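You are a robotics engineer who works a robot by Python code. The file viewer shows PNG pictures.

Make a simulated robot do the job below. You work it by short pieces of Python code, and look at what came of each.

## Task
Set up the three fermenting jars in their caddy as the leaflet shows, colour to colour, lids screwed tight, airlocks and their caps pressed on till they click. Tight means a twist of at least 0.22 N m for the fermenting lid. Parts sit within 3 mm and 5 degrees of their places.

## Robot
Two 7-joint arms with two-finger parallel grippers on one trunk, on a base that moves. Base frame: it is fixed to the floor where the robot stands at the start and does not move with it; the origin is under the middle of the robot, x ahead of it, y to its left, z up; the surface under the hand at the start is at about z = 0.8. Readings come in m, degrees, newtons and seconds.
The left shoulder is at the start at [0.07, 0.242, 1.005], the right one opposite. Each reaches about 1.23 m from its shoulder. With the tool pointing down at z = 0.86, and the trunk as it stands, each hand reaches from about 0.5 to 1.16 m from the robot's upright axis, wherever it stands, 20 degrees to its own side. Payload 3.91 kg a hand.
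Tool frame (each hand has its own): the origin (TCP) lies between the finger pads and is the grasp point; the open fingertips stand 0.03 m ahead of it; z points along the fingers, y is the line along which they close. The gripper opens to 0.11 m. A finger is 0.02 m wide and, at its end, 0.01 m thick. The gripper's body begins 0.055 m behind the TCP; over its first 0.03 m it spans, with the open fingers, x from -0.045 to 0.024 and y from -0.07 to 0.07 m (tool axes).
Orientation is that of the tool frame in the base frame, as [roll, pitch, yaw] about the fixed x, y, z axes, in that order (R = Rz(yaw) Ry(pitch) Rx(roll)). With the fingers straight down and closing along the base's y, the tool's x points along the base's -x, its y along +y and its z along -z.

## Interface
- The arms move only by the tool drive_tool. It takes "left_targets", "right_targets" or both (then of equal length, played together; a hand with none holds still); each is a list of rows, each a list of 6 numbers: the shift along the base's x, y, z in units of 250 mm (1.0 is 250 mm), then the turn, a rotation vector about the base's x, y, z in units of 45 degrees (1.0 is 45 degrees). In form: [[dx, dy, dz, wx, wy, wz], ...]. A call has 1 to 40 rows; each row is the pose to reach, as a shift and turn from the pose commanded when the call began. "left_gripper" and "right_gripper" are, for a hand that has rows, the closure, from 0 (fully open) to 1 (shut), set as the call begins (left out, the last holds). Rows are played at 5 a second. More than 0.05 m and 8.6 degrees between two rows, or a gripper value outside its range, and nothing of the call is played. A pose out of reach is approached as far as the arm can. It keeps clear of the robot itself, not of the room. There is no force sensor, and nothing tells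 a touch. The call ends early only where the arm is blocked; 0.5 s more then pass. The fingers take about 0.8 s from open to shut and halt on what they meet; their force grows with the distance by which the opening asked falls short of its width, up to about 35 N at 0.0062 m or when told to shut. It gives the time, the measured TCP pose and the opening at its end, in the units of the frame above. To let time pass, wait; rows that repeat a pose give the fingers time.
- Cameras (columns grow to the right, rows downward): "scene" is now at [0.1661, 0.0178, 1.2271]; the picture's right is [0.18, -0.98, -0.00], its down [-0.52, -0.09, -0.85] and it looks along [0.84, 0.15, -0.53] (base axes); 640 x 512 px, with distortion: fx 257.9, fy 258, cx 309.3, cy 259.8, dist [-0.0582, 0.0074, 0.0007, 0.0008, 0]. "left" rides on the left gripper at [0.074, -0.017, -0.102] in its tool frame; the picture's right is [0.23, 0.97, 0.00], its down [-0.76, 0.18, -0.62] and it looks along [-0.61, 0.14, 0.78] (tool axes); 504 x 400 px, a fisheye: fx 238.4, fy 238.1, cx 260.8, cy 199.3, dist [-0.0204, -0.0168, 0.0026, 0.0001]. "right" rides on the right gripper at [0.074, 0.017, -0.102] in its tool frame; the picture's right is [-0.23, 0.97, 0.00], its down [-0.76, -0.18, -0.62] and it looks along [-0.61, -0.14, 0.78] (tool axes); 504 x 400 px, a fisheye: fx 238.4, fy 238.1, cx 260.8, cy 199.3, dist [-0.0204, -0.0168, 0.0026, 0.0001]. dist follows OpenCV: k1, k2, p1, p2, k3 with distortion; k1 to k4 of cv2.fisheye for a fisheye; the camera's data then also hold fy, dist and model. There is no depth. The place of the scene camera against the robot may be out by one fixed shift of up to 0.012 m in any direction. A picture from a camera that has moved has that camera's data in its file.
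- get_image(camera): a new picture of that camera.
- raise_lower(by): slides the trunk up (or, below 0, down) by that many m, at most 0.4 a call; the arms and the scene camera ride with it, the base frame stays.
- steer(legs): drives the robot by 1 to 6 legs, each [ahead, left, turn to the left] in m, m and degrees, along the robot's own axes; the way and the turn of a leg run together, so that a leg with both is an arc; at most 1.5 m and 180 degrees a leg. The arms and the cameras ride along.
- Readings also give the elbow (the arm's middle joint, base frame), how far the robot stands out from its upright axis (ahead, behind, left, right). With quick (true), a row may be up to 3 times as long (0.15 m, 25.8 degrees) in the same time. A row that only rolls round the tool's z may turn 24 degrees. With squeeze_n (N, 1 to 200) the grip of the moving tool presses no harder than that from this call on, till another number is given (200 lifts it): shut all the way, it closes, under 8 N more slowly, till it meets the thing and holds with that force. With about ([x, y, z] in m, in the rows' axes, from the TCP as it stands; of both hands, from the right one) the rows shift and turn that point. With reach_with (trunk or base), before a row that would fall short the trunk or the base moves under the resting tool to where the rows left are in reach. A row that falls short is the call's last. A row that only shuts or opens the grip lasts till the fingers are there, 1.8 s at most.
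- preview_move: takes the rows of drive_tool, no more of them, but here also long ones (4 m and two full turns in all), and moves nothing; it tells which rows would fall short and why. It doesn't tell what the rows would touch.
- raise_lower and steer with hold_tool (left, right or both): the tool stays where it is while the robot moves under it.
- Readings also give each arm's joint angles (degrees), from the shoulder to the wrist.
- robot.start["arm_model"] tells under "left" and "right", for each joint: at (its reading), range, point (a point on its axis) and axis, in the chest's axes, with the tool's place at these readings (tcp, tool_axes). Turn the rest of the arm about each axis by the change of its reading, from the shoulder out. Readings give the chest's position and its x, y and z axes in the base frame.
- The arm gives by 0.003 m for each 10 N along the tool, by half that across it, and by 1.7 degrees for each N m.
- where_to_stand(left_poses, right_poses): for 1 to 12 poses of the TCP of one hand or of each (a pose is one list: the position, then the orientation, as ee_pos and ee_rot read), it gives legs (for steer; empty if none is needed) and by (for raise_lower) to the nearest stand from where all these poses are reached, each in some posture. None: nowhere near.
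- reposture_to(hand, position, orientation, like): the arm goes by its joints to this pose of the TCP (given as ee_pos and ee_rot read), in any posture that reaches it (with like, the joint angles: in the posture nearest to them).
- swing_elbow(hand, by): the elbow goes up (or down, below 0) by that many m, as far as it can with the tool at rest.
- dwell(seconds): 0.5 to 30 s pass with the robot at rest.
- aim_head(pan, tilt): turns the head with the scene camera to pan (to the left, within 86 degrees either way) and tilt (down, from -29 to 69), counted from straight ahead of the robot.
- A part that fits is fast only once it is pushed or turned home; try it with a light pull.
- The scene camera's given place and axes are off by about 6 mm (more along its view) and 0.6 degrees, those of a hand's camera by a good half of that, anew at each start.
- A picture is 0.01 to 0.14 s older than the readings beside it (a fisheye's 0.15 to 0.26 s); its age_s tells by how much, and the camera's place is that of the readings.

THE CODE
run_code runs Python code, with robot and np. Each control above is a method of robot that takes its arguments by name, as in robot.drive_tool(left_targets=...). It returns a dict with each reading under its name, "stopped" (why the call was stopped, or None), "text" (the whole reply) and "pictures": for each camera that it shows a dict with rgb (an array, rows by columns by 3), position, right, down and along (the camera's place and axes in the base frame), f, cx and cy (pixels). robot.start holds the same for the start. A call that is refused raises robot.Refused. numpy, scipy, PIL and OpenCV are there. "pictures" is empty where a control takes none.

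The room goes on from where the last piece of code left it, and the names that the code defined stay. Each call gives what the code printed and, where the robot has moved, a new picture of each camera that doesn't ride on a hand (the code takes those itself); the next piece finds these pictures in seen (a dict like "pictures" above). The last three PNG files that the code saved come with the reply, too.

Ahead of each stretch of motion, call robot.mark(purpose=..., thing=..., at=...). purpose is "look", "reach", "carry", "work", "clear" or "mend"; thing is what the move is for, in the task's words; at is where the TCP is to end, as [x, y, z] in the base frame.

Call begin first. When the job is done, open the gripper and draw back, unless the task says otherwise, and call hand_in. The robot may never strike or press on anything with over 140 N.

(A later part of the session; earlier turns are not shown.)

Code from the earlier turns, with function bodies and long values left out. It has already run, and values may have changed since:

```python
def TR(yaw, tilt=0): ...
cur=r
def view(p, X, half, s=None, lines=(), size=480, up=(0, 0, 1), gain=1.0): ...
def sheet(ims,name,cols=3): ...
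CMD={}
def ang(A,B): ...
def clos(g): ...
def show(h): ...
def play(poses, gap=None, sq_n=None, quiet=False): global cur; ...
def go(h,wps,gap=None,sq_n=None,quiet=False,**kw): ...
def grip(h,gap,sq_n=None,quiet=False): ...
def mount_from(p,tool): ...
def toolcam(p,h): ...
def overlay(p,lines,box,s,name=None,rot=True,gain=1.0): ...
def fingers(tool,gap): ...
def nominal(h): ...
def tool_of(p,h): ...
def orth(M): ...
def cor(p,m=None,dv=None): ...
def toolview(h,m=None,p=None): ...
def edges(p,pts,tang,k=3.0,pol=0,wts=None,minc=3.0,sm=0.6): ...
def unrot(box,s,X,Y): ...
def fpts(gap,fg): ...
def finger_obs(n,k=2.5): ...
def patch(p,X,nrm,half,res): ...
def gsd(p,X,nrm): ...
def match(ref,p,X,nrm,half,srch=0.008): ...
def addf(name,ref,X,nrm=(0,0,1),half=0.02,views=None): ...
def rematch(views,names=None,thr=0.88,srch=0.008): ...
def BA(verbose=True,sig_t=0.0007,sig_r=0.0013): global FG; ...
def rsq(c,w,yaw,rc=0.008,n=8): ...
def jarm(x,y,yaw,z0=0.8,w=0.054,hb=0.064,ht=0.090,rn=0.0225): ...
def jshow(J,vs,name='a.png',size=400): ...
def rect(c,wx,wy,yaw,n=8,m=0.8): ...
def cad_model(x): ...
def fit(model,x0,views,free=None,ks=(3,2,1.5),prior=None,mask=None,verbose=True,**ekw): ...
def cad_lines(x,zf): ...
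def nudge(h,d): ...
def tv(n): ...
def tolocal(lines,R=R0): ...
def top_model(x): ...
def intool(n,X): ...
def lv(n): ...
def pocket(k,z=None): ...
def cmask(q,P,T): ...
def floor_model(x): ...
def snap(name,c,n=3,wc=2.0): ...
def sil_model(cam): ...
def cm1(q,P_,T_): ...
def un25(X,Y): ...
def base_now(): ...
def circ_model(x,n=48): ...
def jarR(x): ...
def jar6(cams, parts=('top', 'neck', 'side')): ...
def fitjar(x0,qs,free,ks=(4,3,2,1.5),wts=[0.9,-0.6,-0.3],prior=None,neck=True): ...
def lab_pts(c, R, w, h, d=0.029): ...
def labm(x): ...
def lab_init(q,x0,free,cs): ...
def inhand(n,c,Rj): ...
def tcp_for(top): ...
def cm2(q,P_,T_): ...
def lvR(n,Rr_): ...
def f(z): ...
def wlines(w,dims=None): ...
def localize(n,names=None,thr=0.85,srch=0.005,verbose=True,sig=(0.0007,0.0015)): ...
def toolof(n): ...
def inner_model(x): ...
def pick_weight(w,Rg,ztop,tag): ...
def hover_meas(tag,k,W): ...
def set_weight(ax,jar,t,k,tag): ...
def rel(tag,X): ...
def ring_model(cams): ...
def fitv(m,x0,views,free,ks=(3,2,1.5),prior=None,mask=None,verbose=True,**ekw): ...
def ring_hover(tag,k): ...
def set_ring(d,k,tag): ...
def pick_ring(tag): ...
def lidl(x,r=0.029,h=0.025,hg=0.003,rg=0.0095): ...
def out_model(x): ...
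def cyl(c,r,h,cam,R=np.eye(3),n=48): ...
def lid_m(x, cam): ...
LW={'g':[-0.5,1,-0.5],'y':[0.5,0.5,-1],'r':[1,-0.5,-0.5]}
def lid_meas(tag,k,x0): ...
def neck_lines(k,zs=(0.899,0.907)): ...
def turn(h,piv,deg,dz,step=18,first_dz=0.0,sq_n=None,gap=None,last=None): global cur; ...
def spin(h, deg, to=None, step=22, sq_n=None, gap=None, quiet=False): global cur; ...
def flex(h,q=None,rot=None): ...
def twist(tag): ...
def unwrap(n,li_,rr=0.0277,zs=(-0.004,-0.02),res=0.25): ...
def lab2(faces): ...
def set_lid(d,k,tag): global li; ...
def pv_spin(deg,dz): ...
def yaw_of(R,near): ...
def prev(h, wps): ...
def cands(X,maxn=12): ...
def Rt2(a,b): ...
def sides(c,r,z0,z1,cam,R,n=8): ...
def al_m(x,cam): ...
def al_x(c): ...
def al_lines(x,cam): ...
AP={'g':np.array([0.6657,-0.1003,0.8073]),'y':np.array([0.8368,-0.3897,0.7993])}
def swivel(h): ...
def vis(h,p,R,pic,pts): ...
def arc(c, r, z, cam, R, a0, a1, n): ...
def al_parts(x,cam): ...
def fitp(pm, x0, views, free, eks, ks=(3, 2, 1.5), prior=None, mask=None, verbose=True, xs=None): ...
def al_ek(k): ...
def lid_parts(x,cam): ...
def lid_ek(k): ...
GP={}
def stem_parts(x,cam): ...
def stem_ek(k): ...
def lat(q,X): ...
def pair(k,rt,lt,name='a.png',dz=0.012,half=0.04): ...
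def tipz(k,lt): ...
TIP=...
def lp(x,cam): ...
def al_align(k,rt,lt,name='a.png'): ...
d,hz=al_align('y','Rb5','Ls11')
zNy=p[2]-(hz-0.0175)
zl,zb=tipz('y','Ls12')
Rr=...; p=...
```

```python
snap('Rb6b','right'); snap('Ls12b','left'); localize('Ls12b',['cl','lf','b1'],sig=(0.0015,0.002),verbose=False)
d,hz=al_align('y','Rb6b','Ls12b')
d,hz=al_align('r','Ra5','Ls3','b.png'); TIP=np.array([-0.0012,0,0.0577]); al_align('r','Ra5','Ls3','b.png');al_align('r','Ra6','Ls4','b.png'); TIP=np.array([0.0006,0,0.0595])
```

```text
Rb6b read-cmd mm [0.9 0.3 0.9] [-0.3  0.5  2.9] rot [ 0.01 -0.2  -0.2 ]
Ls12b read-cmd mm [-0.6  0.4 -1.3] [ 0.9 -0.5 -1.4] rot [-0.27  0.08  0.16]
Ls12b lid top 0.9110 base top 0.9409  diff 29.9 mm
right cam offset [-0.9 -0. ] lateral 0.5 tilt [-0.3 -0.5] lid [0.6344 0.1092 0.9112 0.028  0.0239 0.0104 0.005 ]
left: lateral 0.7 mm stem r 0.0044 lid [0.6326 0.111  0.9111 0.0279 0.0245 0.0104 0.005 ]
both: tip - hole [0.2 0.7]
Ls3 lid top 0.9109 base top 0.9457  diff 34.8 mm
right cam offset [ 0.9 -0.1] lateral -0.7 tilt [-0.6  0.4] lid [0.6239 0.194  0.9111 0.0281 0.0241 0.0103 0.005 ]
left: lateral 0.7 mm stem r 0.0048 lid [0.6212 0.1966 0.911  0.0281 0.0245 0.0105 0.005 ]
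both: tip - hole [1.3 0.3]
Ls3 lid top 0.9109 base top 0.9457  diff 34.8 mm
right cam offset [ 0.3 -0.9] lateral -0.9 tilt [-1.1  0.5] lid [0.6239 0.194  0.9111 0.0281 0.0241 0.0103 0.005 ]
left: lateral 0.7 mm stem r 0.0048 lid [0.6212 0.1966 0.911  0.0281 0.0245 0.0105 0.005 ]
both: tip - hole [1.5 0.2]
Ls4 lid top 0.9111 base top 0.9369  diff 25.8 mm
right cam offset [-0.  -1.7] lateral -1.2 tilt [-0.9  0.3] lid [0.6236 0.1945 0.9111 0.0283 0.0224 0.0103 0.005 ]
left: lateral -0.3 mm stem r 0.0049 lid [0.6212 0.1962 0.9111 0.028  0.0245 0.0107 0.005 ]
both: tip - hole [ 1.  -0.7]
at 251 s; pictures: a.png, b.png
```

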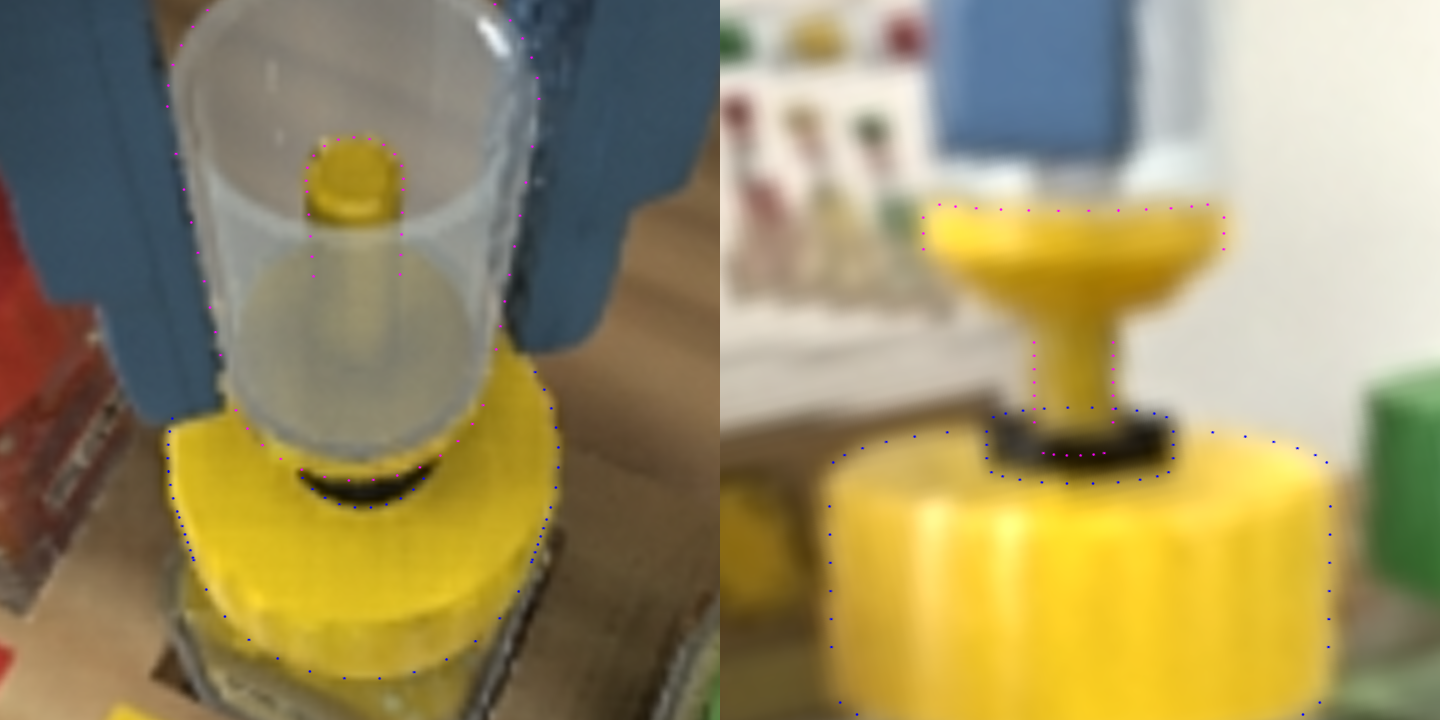

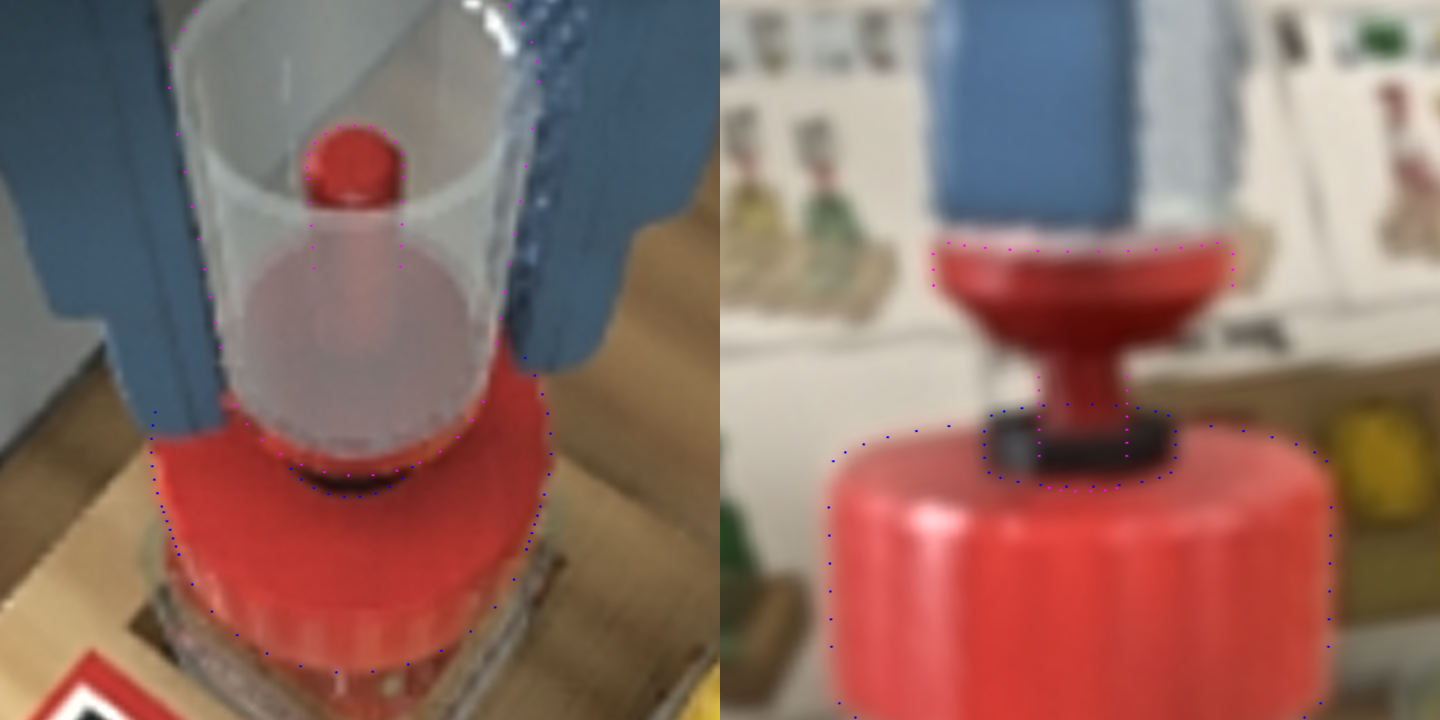

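```python
p,Rr=CMD['right']
robot.mark(purpose='mend',thing='yellow airlock',at=[float(v) for v in p+[0.0005,-0.0012,0]])
go('right',[(p+[0,0,0.0028],Rr),(p+[0.0005,-0.0012,0.0028],Rr)],v=0.002,vend=0.002,blend=0.0005)
snap('Rb8','right'); snap('Ls14','left'); localize('Ls14',['cl','lf','b1'],sig=(0.0015,0.002),verbose=False)
d,hz=al_align('y','Rb8','Ls14')
```

```text
right t 251.4 pos [0.6336 0.1091 0.9775] rot [-180.0, 0.0, -135.2] gap 0.0322 err mm [-0.3  0.6 -1. ] 0.20deg 
   q [87.0, 3.5, -82.6, 93.3, -93.2, 97.1, -120.3] elbow [ 0.7147 -0.3892  1.1113] wall 1.095 stopped: None
Rb8 read-cmd mm [ 0.7 -0.3 -0.8] [-0.3  0.6 -1. ] rot [ 0.03 -0.03 -0.18]
Ls14 read-cmd mm [-0.4  0.9 -1.8] [ 1.1 -0.1 -1.9] rot [-0.36  0.09  0.14]
Ls14 lid top 0.9110 base top 0.9405  diff 29.6 mm
right cam offset [-1.1 -0.8] lateral -0.1 tilt [-0.4 -0.4] lid [0.635  0.1086 0.9112 0.0284 0.0242 0.0104 0.005 ]
left: lateral 0.6 mm stem r 0.0045 lid [0.6327 0.1114 0.911  0.028  0.0245 0.0104 0.005 ]
both: tip - hole [0.6 0.3]
at 251 s; pictures: scene, a.png
```

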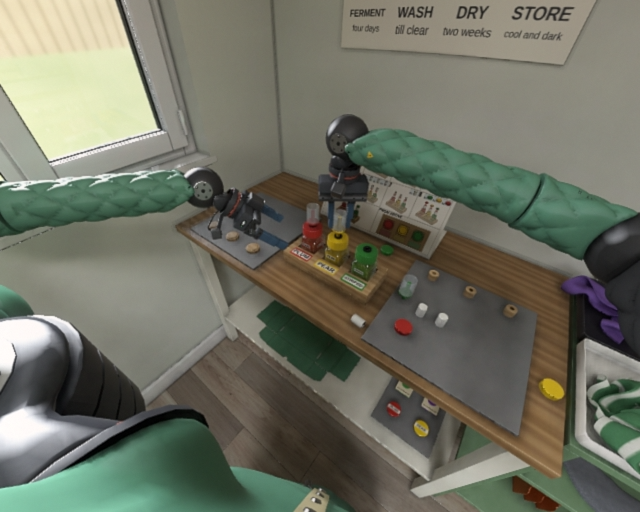

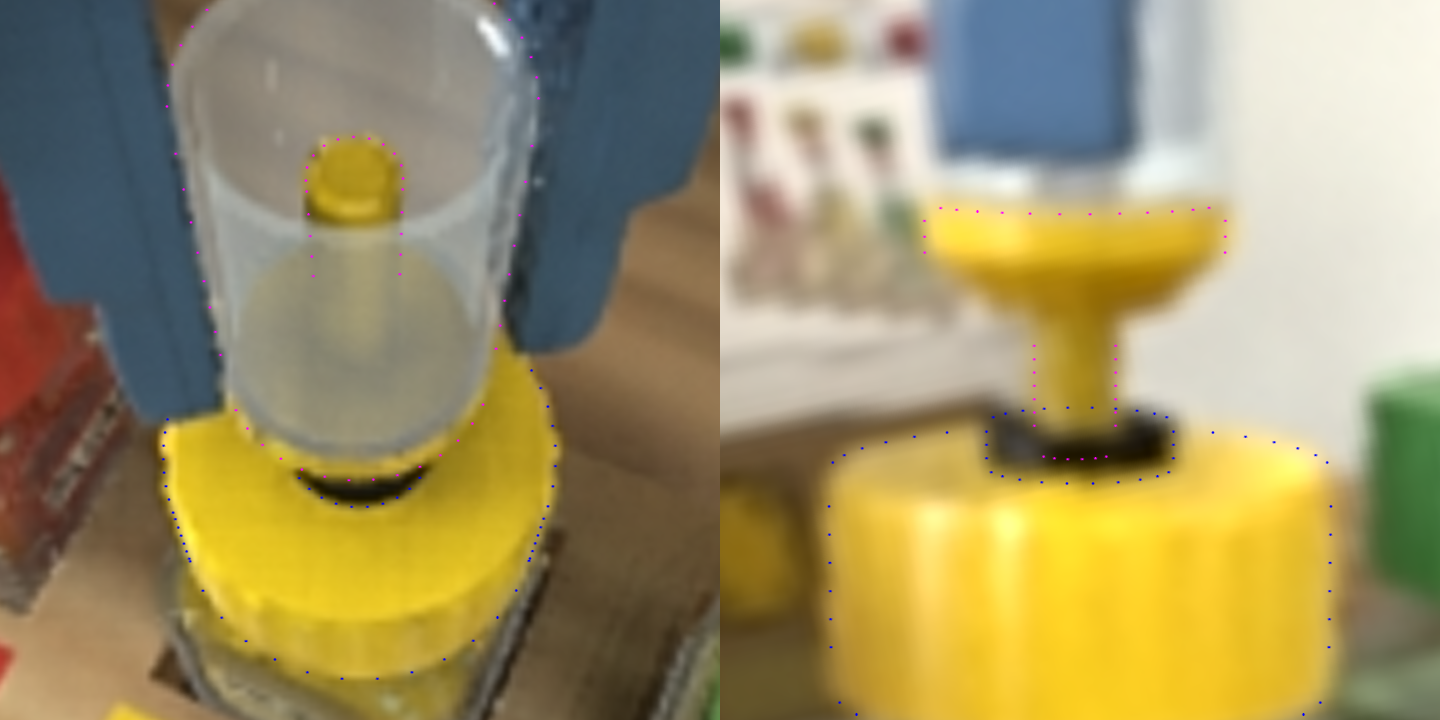

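```python
p,Rr=CMD['right']
robot.mark(purpose='work',thing='yellow airlock',at=[float(p[0]),float(p[1]),float(zNy)])
go('right',[(p+[0,-0.0006,0],Rr),(p+[0,-0.0006,-0.004],Rr)],v=0.002,vend=0.002,blend=0.0003)
snap('Rb9','right'); snap('Ls15','left'); localize('Ls15',['cl','lf','b1'],sig=(0.0015,0.002),verbose=False)
d,hz=al_align('y','Rb9','Ls15')
```

```text
right t 252.1 pos [0.6328 0.1088 0.9752] rot [-180.0, 0.1, -135.2] gap 0.0322 err mm [-1.1  0.9  0.7] 0.22deg 
   q [86.8, 3.7, -82.8, 93.5, -93.4, 96.8, -120.2] elbow [ 0.7152 -0.3896  1.109 ] wall 1.096 stopped: None
Rb9 read-cmd mm [ 0.9  0.  -0.3] [-1.1  0.9  0.7] rot [ 0.05 -0.14 -0.18]
Ls15 read-cmd mm [-0.3  0.9 -1.7] [ 1.1 -0.1 -1.8] rot [-0.36  0.09  0.14]
Ls15 lid top 0.9109 base top 0.9392  diff 28.3 mm
right cam offset [-0.3 -1.1] lateral -0.8 tilt [-0.2 -0.4] lid [0.6341 0.1087 0.9112 0.0279 0.0238 0.0104 0.005 ]
left: lateral -0.4 mm stem r 0.0046 lid [0.6326 0.111  0.911  0.028  0.0245 0.0105 0.005 ]
both: tip - hole [ 0.3 -0.7]
at 252 s; pictures: scene, a.png
```

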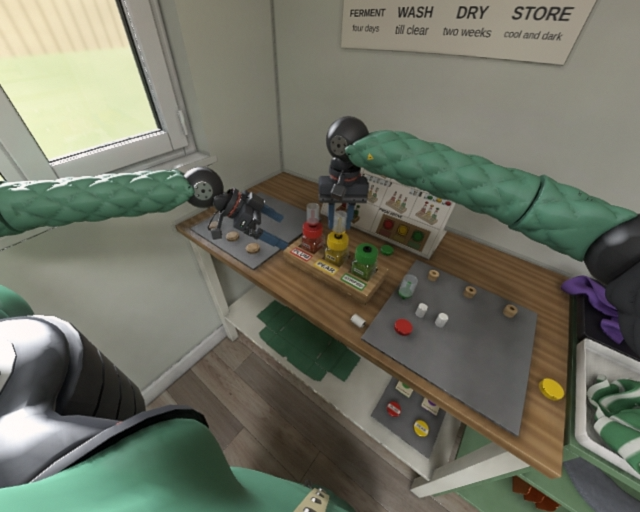

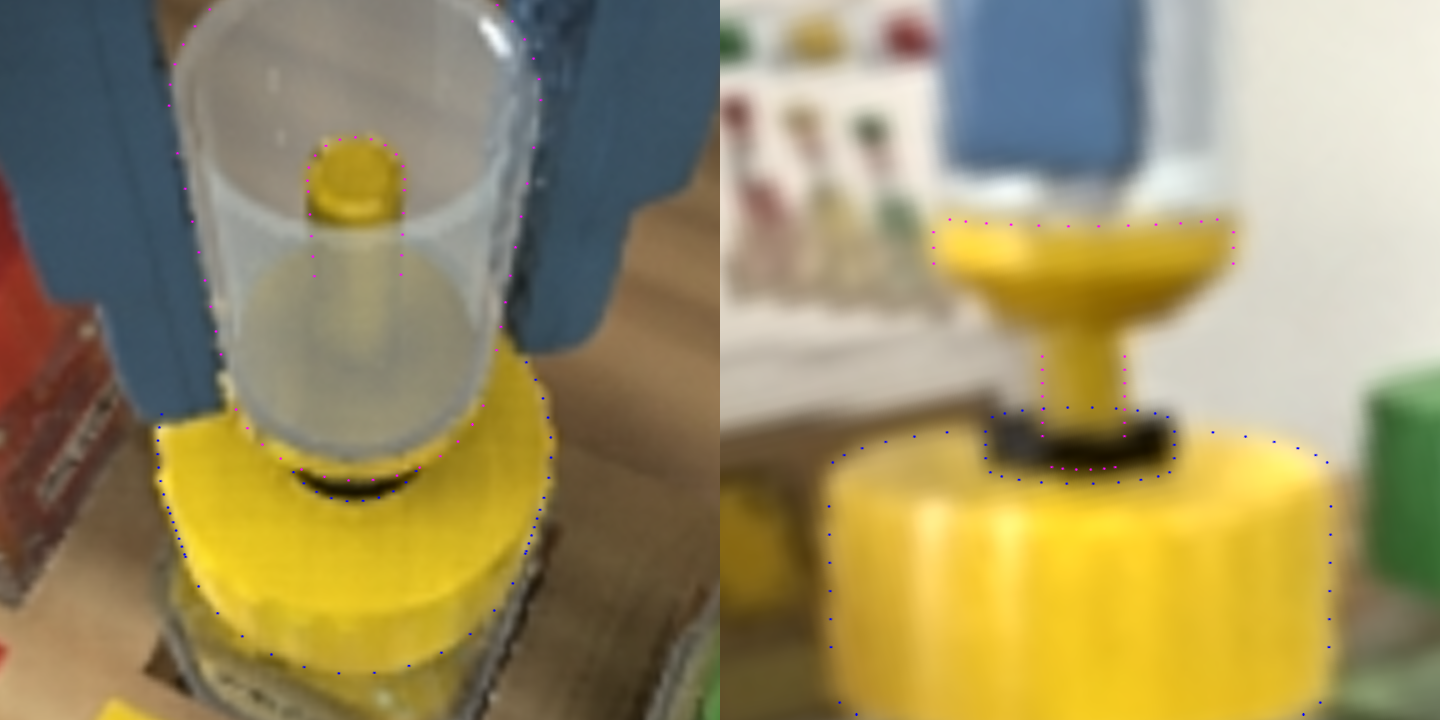

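```python
p,Rr=CMD['right']
go('right',[(p+[0,0,-0.005],Rr)],v=0.002,vend=0.002)
snap('Ls16','left'); localize('Ls16',['cl','lf','b1'],sig=(0.0015,0.002),verbose=False); zl,zb=tipz('y','Ls16')
if zb-zl<0.0255:
    p,Rr=CMD['right']; go('right',[(np.r_[p[:2],zNy-0.0072],Rr)],v=0.003,vend=0.002)
    snap('Rb10','right'); snap('Ls17','left'); localize('Ls17',['cl','lf','b1'],sig=(0.0015,0.002),verbose=False); tipz('y','Ls17'); pair('y','Rb10','Ls17')
else: snap('Rb10','right'); pair('y','Rb10','Ls16')
```

```text
right t 253.1 pos [0.6336 0.1083 0.9699] rot [-180.0, 0.1, -135.2] gap 0.0322 err mm [-0.3  0.4  0.4] 0.22deg 
   q [86.6, 3.7, -83.1, 93.5, -93.7, 96.6, -120.3] elbow [ 0.7154 -0.3896  1.1081] wall 1.096 stopped: None
Ls16 read-cmd mm [-0.4  0.9 -1.7] [ 1.1 -0.1 -1.8] rot [-0.36  0.09  0.14]
Ls16 lid top 0.9109 base top 0.9332  diff 22.3 mm
right t 254.0 pos [0.6332 0.1084 0.9654] rot [-179.9, 0.2, -135.2] gap 0.0322 err mm [-0.7  0.5  6. ] 0.30deg 
   q [86.3, 3.6, -83.4, 93.5, -94.0, 96.3, -120.3] elbow [ 0.7126 -0.388   1.1071] wall 1.094 stopped: None
Rb10 read-cmd mm [1.  0.2 4.7] [-0.7  0.5  6. ] rot [ 0.08 -0.32 -0.21]
Ls17 read-cmd mm [-0.8  0.6 -1.4] [ 0.7 -0.4 -1.5] rot [-0.3   0.09  0.13]
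Ls17 lid top 0.9109 base top 0.9283  diff 17.4 mm
at 254 s; pictures: scene, a.png
```

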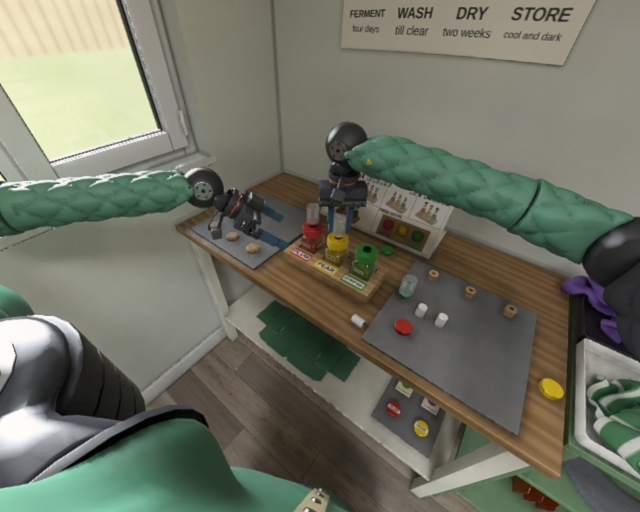

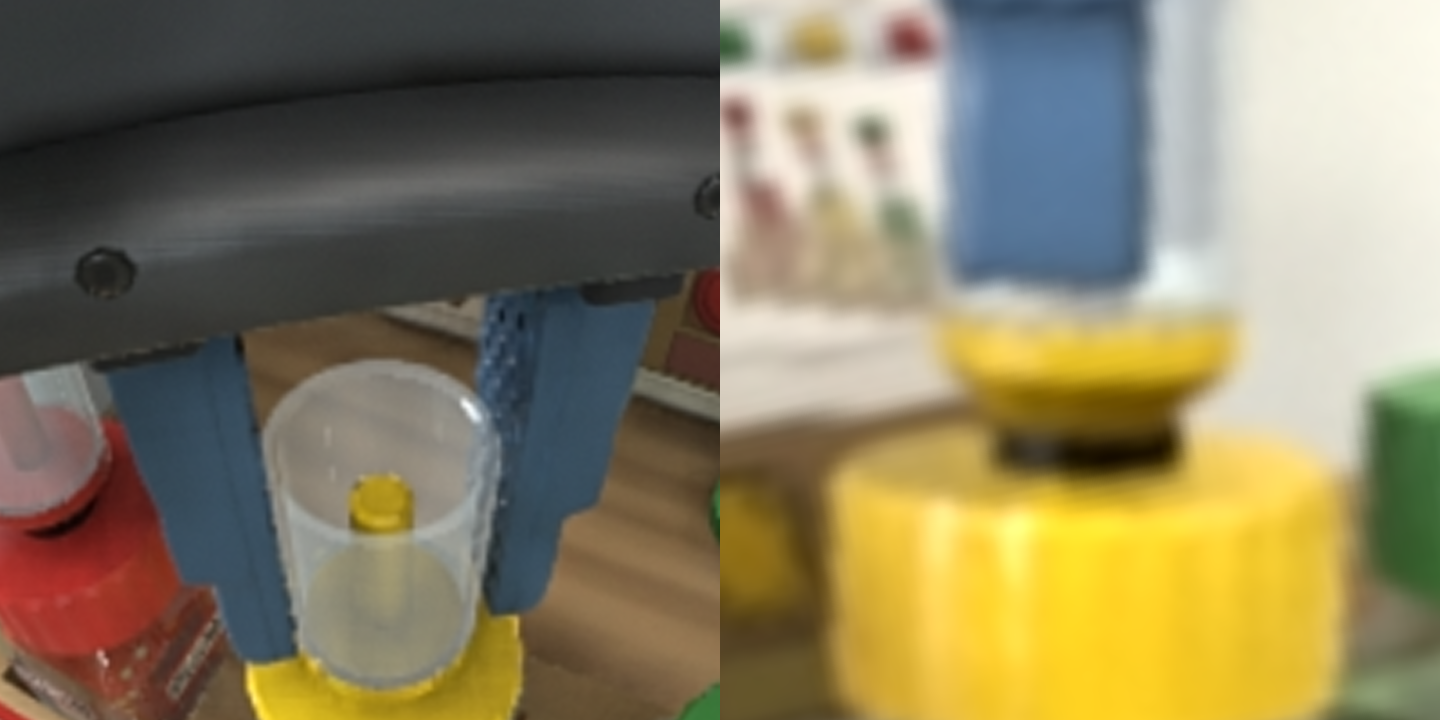

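```python
p,Rr=CMD['right']; zNy=0.9657
go('right',[(np.r_[p[:2],zNy+0.0062],Rr)],v=0.004,vend=0.002)
snap('Ls18','left'); localize('Ls18',['cl','lf','b1'],sig=(0.0015,0.002),verbose=False)
GP['y'][2]+=0.003; tipz('y','Ls18'); GP['y'][2]-=0.003
sheet([view(cor(n),GP['y'][:3]+[0,0,-0.02],0.07,size=720,gain=1.2) for n in ('Ls17','Ls18')],'a.png',2)
```

```text
right t 255.1 pos [0.6341 0.1077 0.971 ] rot [-180.0, 0.1, -135.2] gap 0.0322 err mm [ 0.2 -0.2 -0.9] 0.22deg 
   q [86.6, 3.7, -83.0, 93.5, -93.5, 96.6, -120.3] elbow [ 0.7151 -0.3912  1.1078] wall 1.097 stopped: None
Ls18 read-cmd mm [-0.5  0.8 -1.3] [ 1.  -0.2 -1.4] rot [-0.3   0.1   0.13]
Ls18 lid top 0.9134 base top 0.9306  diff 17.2 mm
at 255 s; pictures: scene, a.png
```

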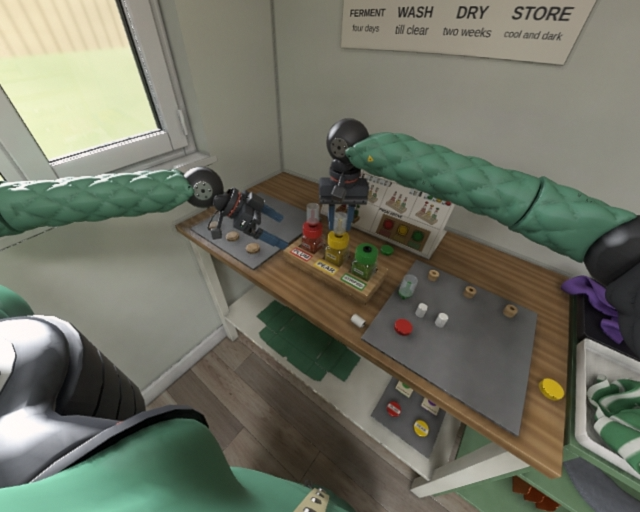

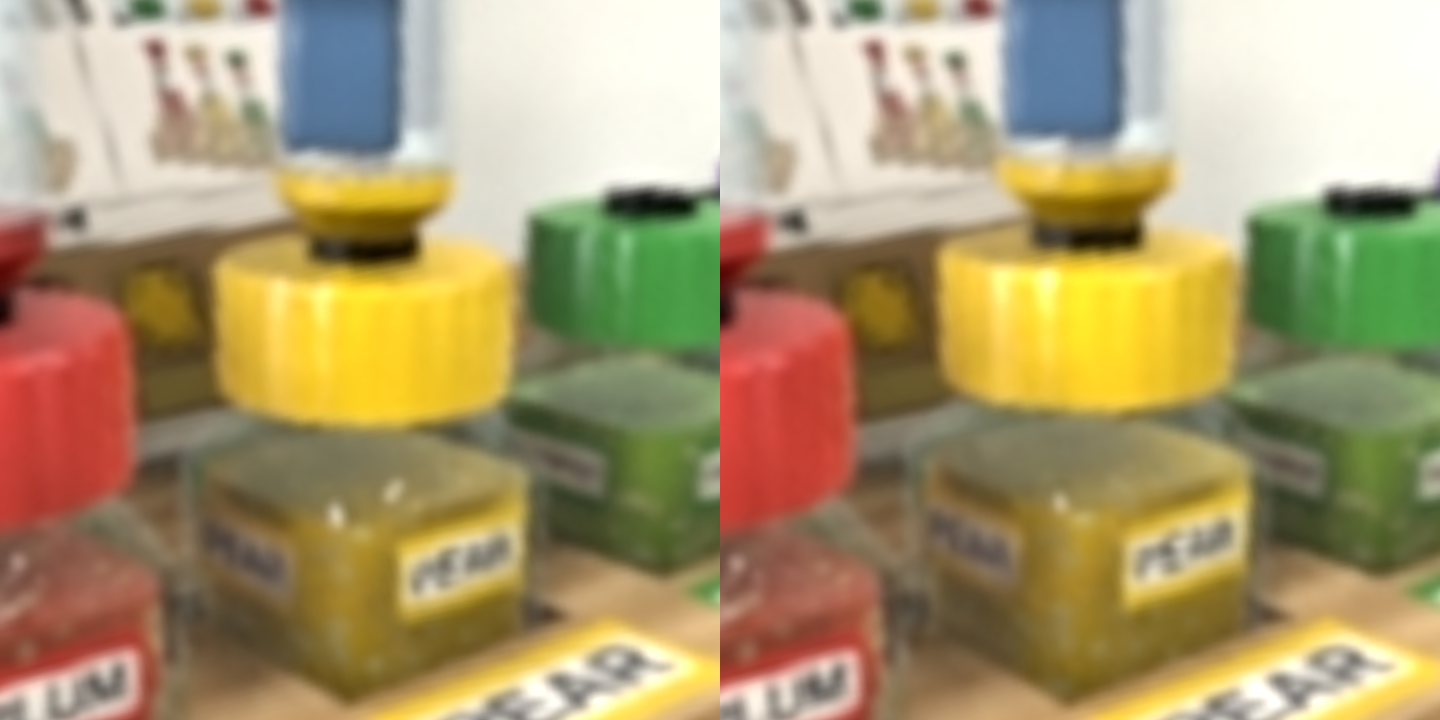

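```python
p,Rr=CMD['right']
go('right',[(np.r_[p[:2],zNy-0.0008],Rr)],v=0.003,vend=0.002,quiet=True)
robot.mark(purpose='clear',thing='yellow airlock',at=[float(v) for v in CMD['right'][0]])
grip('right',0.054,quiet=True); print(cur['right_finger_gap'])
p,Rr=CMD['right']; hov=AP['g']+[0.0,0.0,0.085]
w=[(p+[0,0,0.060],Rr),(np.r_[hov[:2]+[0,0.002],1.0],TR(42)),(hov,TR(42))]
if cur['right_finger_gap']>0.05 and prev('right',w):
    robot.mark(purpose='reach',thing='green airlock',at=[float(v) for v in AP['g']+[0,0,0.06]])
    go('right',w,v=0.04,blend=[0.015,0.06])
    snap('Rc1','right'); snap('Ls19','left'); localize('Ls19',['cl','lf','b1'],sig=(0.0015,0.002),verbose=False); tipz('y','Ls19')
    x=fitp(al_parts,al_x(AP['g']),['Rc1'],[0,1],al_ek('g'),ks=(6,4,3,2,1.5)); x=fitp(al_parts,x,['Rc1'],[0,1,2],al_ek('g')); print(x[:3]-toolof('Rc1')[0])
    q=cor('Rc1'); sheet([view(q,x[:3]+[0,0,0.045],0.12,size=720,lines=al_lines(x,q['position'])[:1]),view(cor('Ls19'),GP['y'][:3]+[0,0,0.01],0.1,size=720,gain=1.2)],'a.png',2)
```

```text
0.0546
every row is in reach
right t 259.4 pos [ 0.6639 -0.0992  0.8911] rot [-179.9, 0.0, -137.9] gap 0.0546 err mm [-1.8  1.1 -1.2] 0.14deg 
   q [80.4, 26.1, -85.1, 113.6, -98.1, 93.8, -120.2] elbow [ 0.7237 -0.6008  1.0547] wall 1.307 stopped: None
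Rc1 read-cmd mm [-1.  -1.1 -1.6] [-1.8  1.1 -1.2] rot [-0.04 -0.09  0.11]
Ls19 read-cmd mm [-0.3  0.6 -1.6] [ 1.2 -0.4 -1.7] rot [-0.3   0.11  0.12]
Ls19 lid top 0.9109 base top 0.9284  diff 17.6 mm
[ 0.6669 -0.099   0.8073  0.      0.      0.0166  0.0717  0.021   0.0587  0.0048] n [[5, 14, 15, 11, 5]] med px 0.47
[ 0.6653 -0.0997  0.8117  0.      0.      0.0166  0.0717  0.021   0.0587  0.0048] n [[24, 14, 16, 11, 6]] med px 0.19
[ 0.0003  0.0006 -0.0799]
at 259 s; pictures: scene, a.png
```

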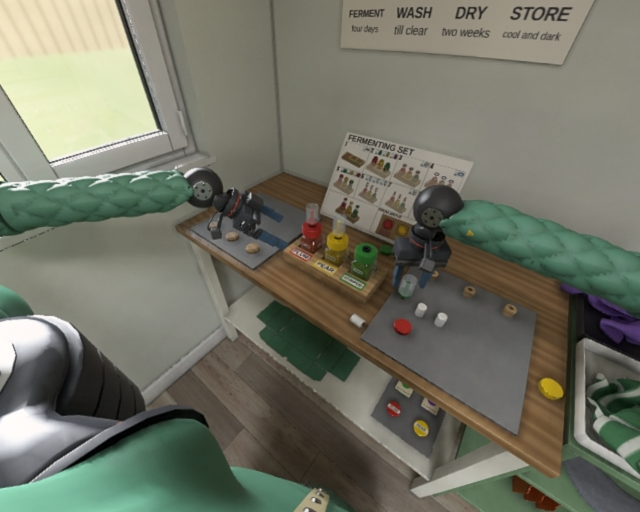

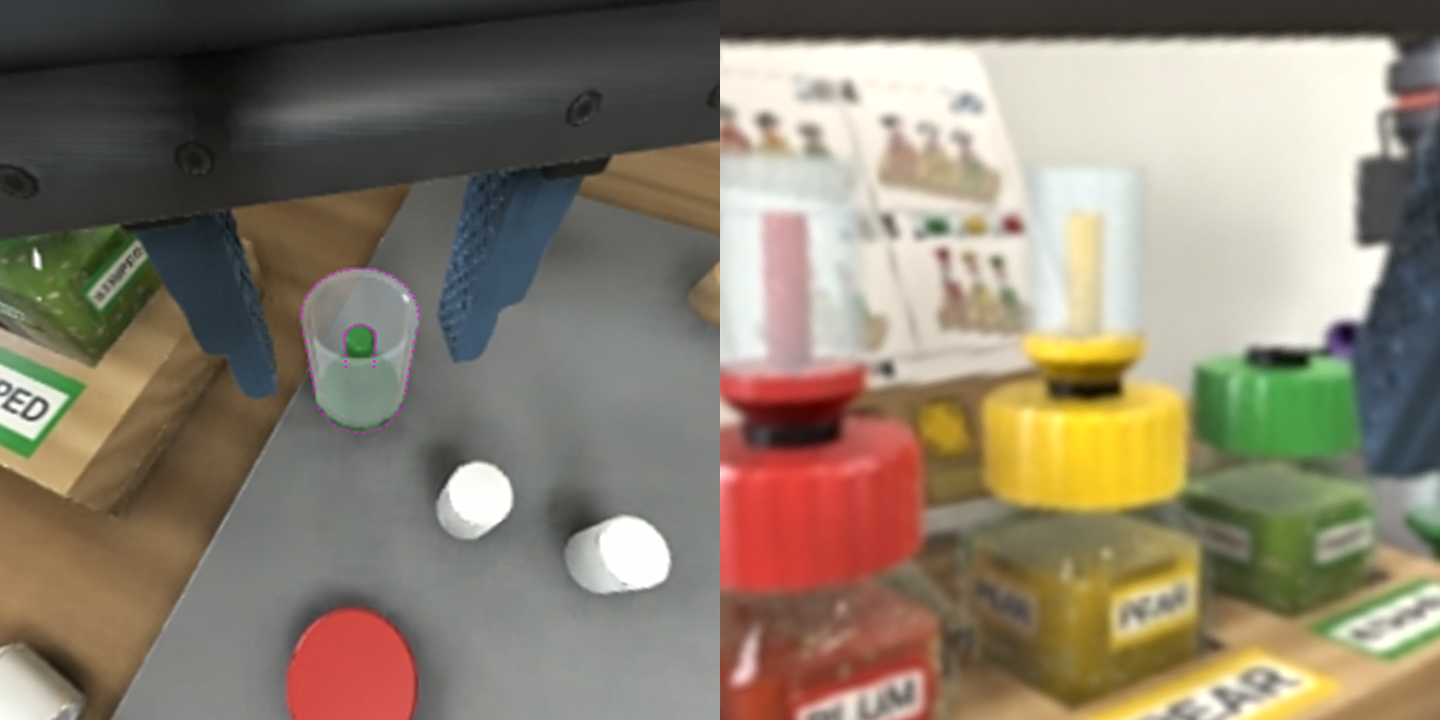

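```python
tg=rel('Rc1',np.r_[x[:2],x[2]+0.0585]); print(tg)
go('right',[(tg,TR(42))],gap=0.048,v=0.02)
snap('Rc2','right')
x=fitp(al_parts,x,['Rc2'],[0,1,2],al_ek('g'),ks=(4,3,2,1.5)); o=x[:3]-toolof('Rc2')[0]; print(o)
if np.hypot(*o[:2])<0.0024:
    grip('right',0.0,sq_n=25); snap('Rc3','right')
    xa=fitp(al_parts,x,['Rc3'],[0,1,2,3,4],al_ek('g'),prior={3:(0,0.03),4:(0,0.03)}); oa=xa[:3]-toolof('Rc3')[0]; print(oa,np.degrees(xa[3:5]))
    q=cor('Rc3'); sheet([view(q,xa[:3]+[0,0,0.045],0.04,size=600,lines=l) for l in ([],al_lines(xa,q['position'])[:1])],'a.png',2)
```

```text
[ 0.666  -0.0997  0.8709]
right t 260.2 pos [ 0.6662 -0.0996  0.8708] rot [-179.9, -0.1, -137.9] gap 0.0473 err mm [ 0.2  0.1 -0.1] 0.17deg 
   q [79.3, 26.0, -86.1, 113.0, -99.6, 92.9, -120.7] elbow [ 0.7225 -0.6013  1.0486] wall 1.307 stopped: None
Rc2 read-cmd mm [-0.1 -1.  -0.6] [ 0.2  0.1 -0.1] rot [-0.18 -0.03  0.16]
[ 0.665  -0.1007  0.8074  0.      0.      0.0166  0.0717  0.021   0.0587  0.0048] n [[24, 14, 16, 11, 6]] med px 0.19
[-0.0011 -0.0008 -0.0634]
right t 261.1 pos [ 0.6658 -0.0998  0.8704] rot [-179.9, 0.2, -138.0] gap 0.0335 err mm [-0.2 -0.1 -0.5] 0.22deg 
   q [79.3, 26.1, -86.1, 113.2, -99.9, 92.8, -120.2] elbow [ 0.7225 -0.6013  1.0486] wall 1.307 stopped: None
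Rc3 read-cmd mm [ 0.6 -1.5 -0.7] [-0.2 -0.1 -0.5] rot [ 0.   -0.27 -0.09]
[ 0.6675 -0.0995  0.8084  0.0278 -0.0493  0.0166  0.0717  0.021   0.0587  0.0048] n [[21, 14, 16, 6, 3]] med px 0.31
[ 0.0014  0.0006 -0.0622] [ 1.5934 -2.8237]
at 261 s; pictures: scene, a.png
```

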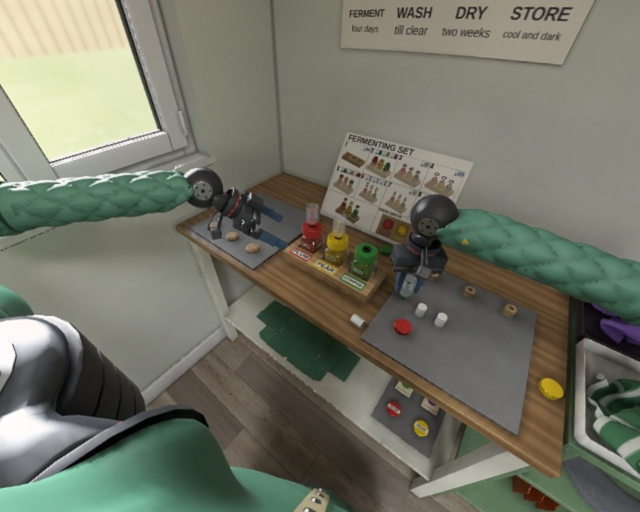

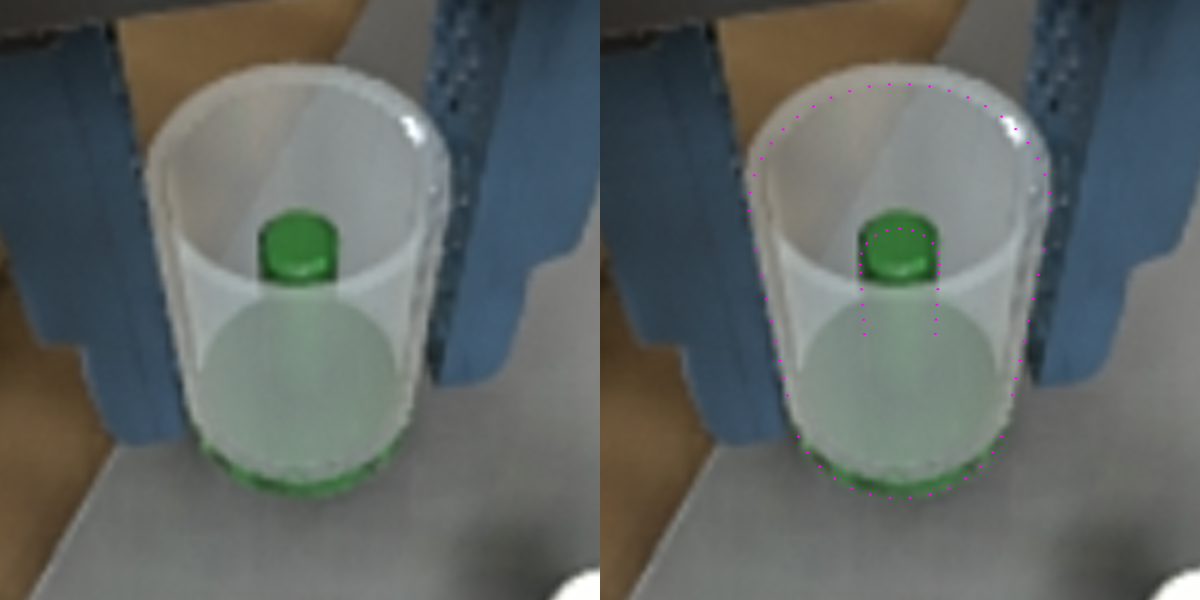

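```python
T,Rt=toolof('Rc3')
xa=fitp(al_parts,al_x(T+[0,0,-0.059]),['Rc3'],[0,1,2],al_ek('g'),ks=(3,2,1.5)); xa=fitp(al_parts,xa,['Rc3'],[0,1,2,3,4],al_ek('g'),prior={3:(0,0.03),4:(0,0.03)}); oa=xa[:3]-T; print(oa,np.degrees(xa[3:5]))
q=cor('Rc3'); sheet([view(q,xa[:3]+[0,0,0.045],0.04,size=600,lines=l) for l in ([],al_lines(xa,q['position'])[:1])],'a.png',2)
r=robot.get_image(camera='scene'); print(r.get('right_finger_gap'), r['text'][:600])
```

```text
[ 0.665  -0.1008  0.8114  0.      0.      0.0166  0.0717  0.021   0.0587  0.0048] n [[24, 14, 16, 11, 5]] med px 0.21
[ 0.6654 -0.1009  0.8118  0.0021 -0.0132  0.0166  0.0717  0.021   0.0587  0.0048] n [[24, 14, 16, 11, 5]] med px 0.20
[-0.0007 -0.0009 -0.0589] [ 0.1217 -0.7572]
None taken
at 261 s; pictures: a.png
```

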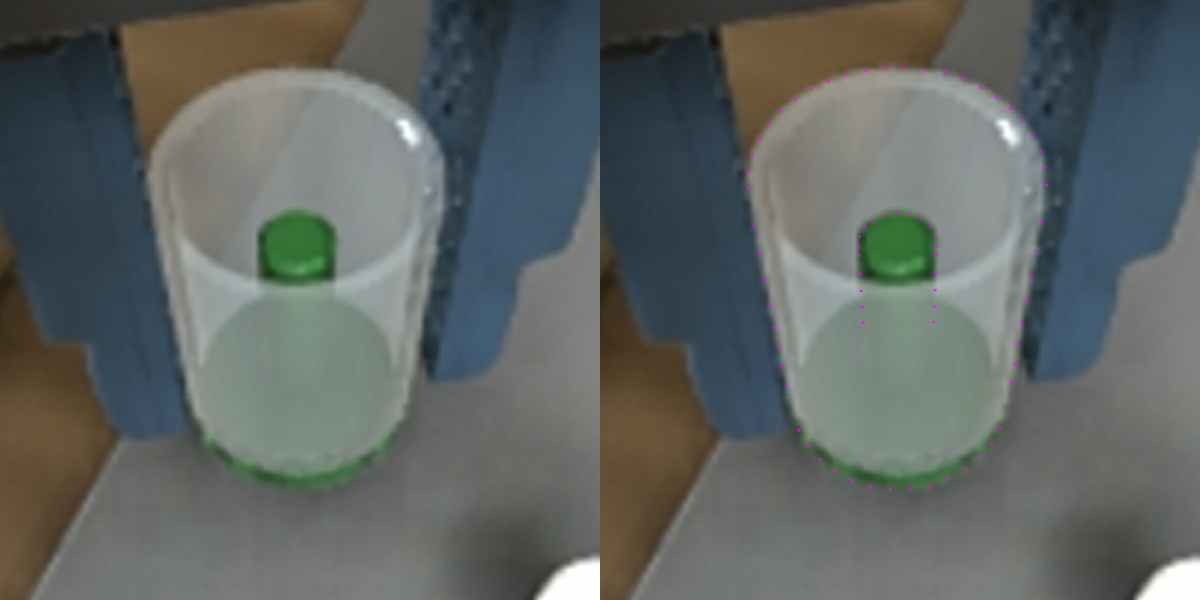

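```python
p0,Rr=CMD['right']
tg=np.array([0.6455,0.0212,0.9838])
w=[(np.r_[p0[:2],1.002],Rr),(np.r_[tg[:2],1.004],Rr),(tg,Rr)]
if prev('right',w):
    robot.mark(purpose='carry',thing='green airlock',at=[float(v) for v in tg])
    go('right',w,v=0.04,blend=[0.06,0.018],vend=0.003,dend=0.002)
    snap('Rc4','right'); snap('Ls20','left'); localize('Ls20',['cl','lf','b1'],sig=(0.0015,0.002),verbose=False)
    TIP=np.array([0.0011,0,0.0589]); d,hz=al_align('g','Rc4','Ls20')
```

```text
every row is in reach
right t 263.4 pos [0.6466 0.0214 0.9837] rot [-179.8, 0.0, -138.1] gap 0.0335 err mm [ 1.1  0.2 -0.1] 0.22deg 
   q [86.6, 12.6, -81.6, 102.9, -92.1, 98.1, -116.8] elbow [ 0.7319 -0.4738  1.1088] wall 1.181 stopped: None
Rc4 read-cmd mm [ 0.6 -1.1 -0.6] [ 1.1  0.2 -0.1] rot [-0.18 -0.11 -0.15]
Ls20 read-cmd mm [-0.4  0.5 -1.7] [ 1.1 -0.5 -1.8] rot [-0.3   0.1   0.13]
Ls20 lid top 0.9099 base top 0.9483  diff 38.5 mm
right cam offset [-0.2 -1.2] lateral -1.0 tilt [-0.1 -0.5] lid [0.6452 0.0212 0.9104 0.028  0.0239 0.0103 0.005 ]
left: lateral 0.3 mm stem r 0.0041 lid [0.647  0.0214 0.9098 0.0264 0.0245 0.0103 0.005 ]
both: tip - hole [ 0.9 -0.6]
at 263 s; pictures: scene, a.png
```

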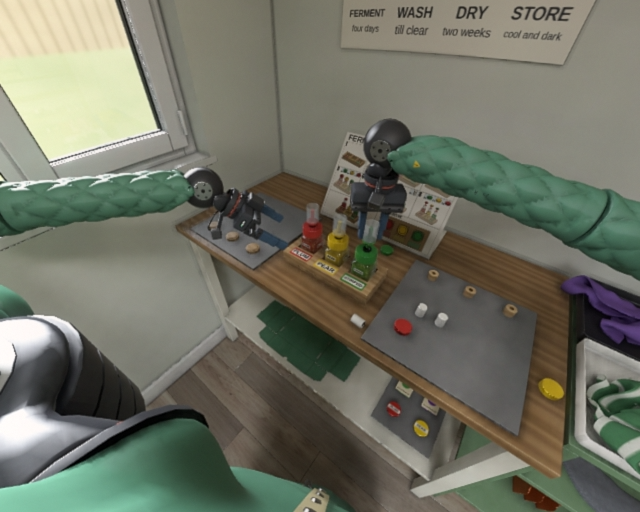

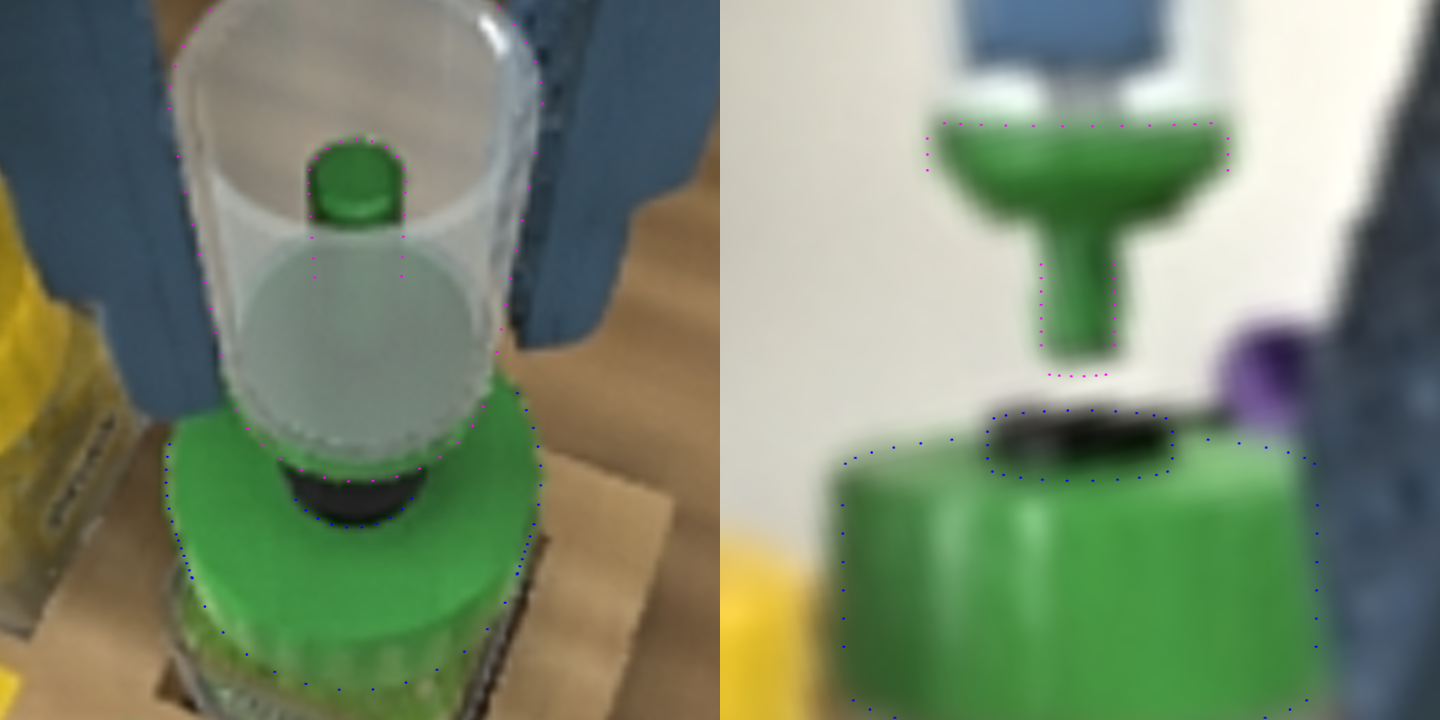

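```python
p,Rr=CMD['right']; zNg=0.9645
robot.mark(purpose='work',thing='green airlock',at=[float(p[0]),float(p[1]),float(zNg)])
go('right',[(p+[-0.0002,-0.0002,-0.0115],Rr)],v=0.003,vend=0.0015,dend=0.002)
snap('Rc5','right'); snap('Ls21','left'); localize('Ls21',['cl','lf','b1'],sig=(0.0015,0.002),verbose=False); d,hz=al_align('g','Rc5','Ls21')
if hz<0.0278:
    p,Rr=CMD['right']; go('right',[(np.r_[p[:2],zNg-0.0066],Rr)],v=0.003,vend=0.002)
    snap('Rc6','right'); snap('Ls22','left'); localize('Ls22',['cl','lf','b1'],sig=(0.0015,0.002),verbose=False); tipz('g','Ls22'); pair('g','Rc6','Ls22','b.png')
```

```text
right t 265.3 pos [0.6452 0.0205 0.9714] rot [-179.9, 0.1, -138.1] gap 0.0335 err mm [-0.1 -0.5 -0.9] 0.17deg 
   q [85.9, 12.8, -82.2, 103.1, -92.9, 97.4, -116.9] elbow [ 0.7313 -0.4723  1.1021] wall 1.180 stopped: None
Rc5 read-cmd mm [ 1.4 -0.3 -1.1] [-0.1 -0.5 -0.9] rot [-0.02 -0.12 -0.13]
Ls21 read-cmd mm [-0.5  0.1 -0.6] [ 1.6  1.  -1. ] rot [-0.27  0.1   0.14]
Ls21 lid top 0.9105 base top 0.9340  diff 23.5 mm
right cam offset [-1.3 -1.3] lateral -0.5 tilt [ 0.2 -0.9] lid [0.6465 0.0214 0.9104 0.0285 0.0228 0.0113 0.005 ]
left: lateral -1.4 mm stem r 0.0038 lid [0.6468 0.021  0.9101 0.0264 0.0245 0.0105 0.005 ]
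both: tip - hole [-0.9 -1.1]
right t 266.4 pos [0.645  0.0214 0.9652] rot [180.0, 0.1, -138.1] gap 0.0335 err mm [-0.3  0.4  7.3] 0.14deg 
   q [85.4, 12.8, -82.5, 103.0, -93.4, 96.9, -117.1] elbow [ 0.7315 -0.4744  1.0993] wall 1.182 stopped: None
Rc6 read-cmd mm [-0.   0.8  5.8] [-0.3  0.4  7.3] rot [ 0.13 -0.01 -0.14]
Ls22 read-cmd mm [-1.  -0.1 -0.4] [ 0.9  0.3 -0.9] rot [-0.26  0.02  0.12]
Ls22 lid top 0.9101 base top 0.9278  diff 17.7 mm
at 266 s; pictures: scene, a.png, b.png
```

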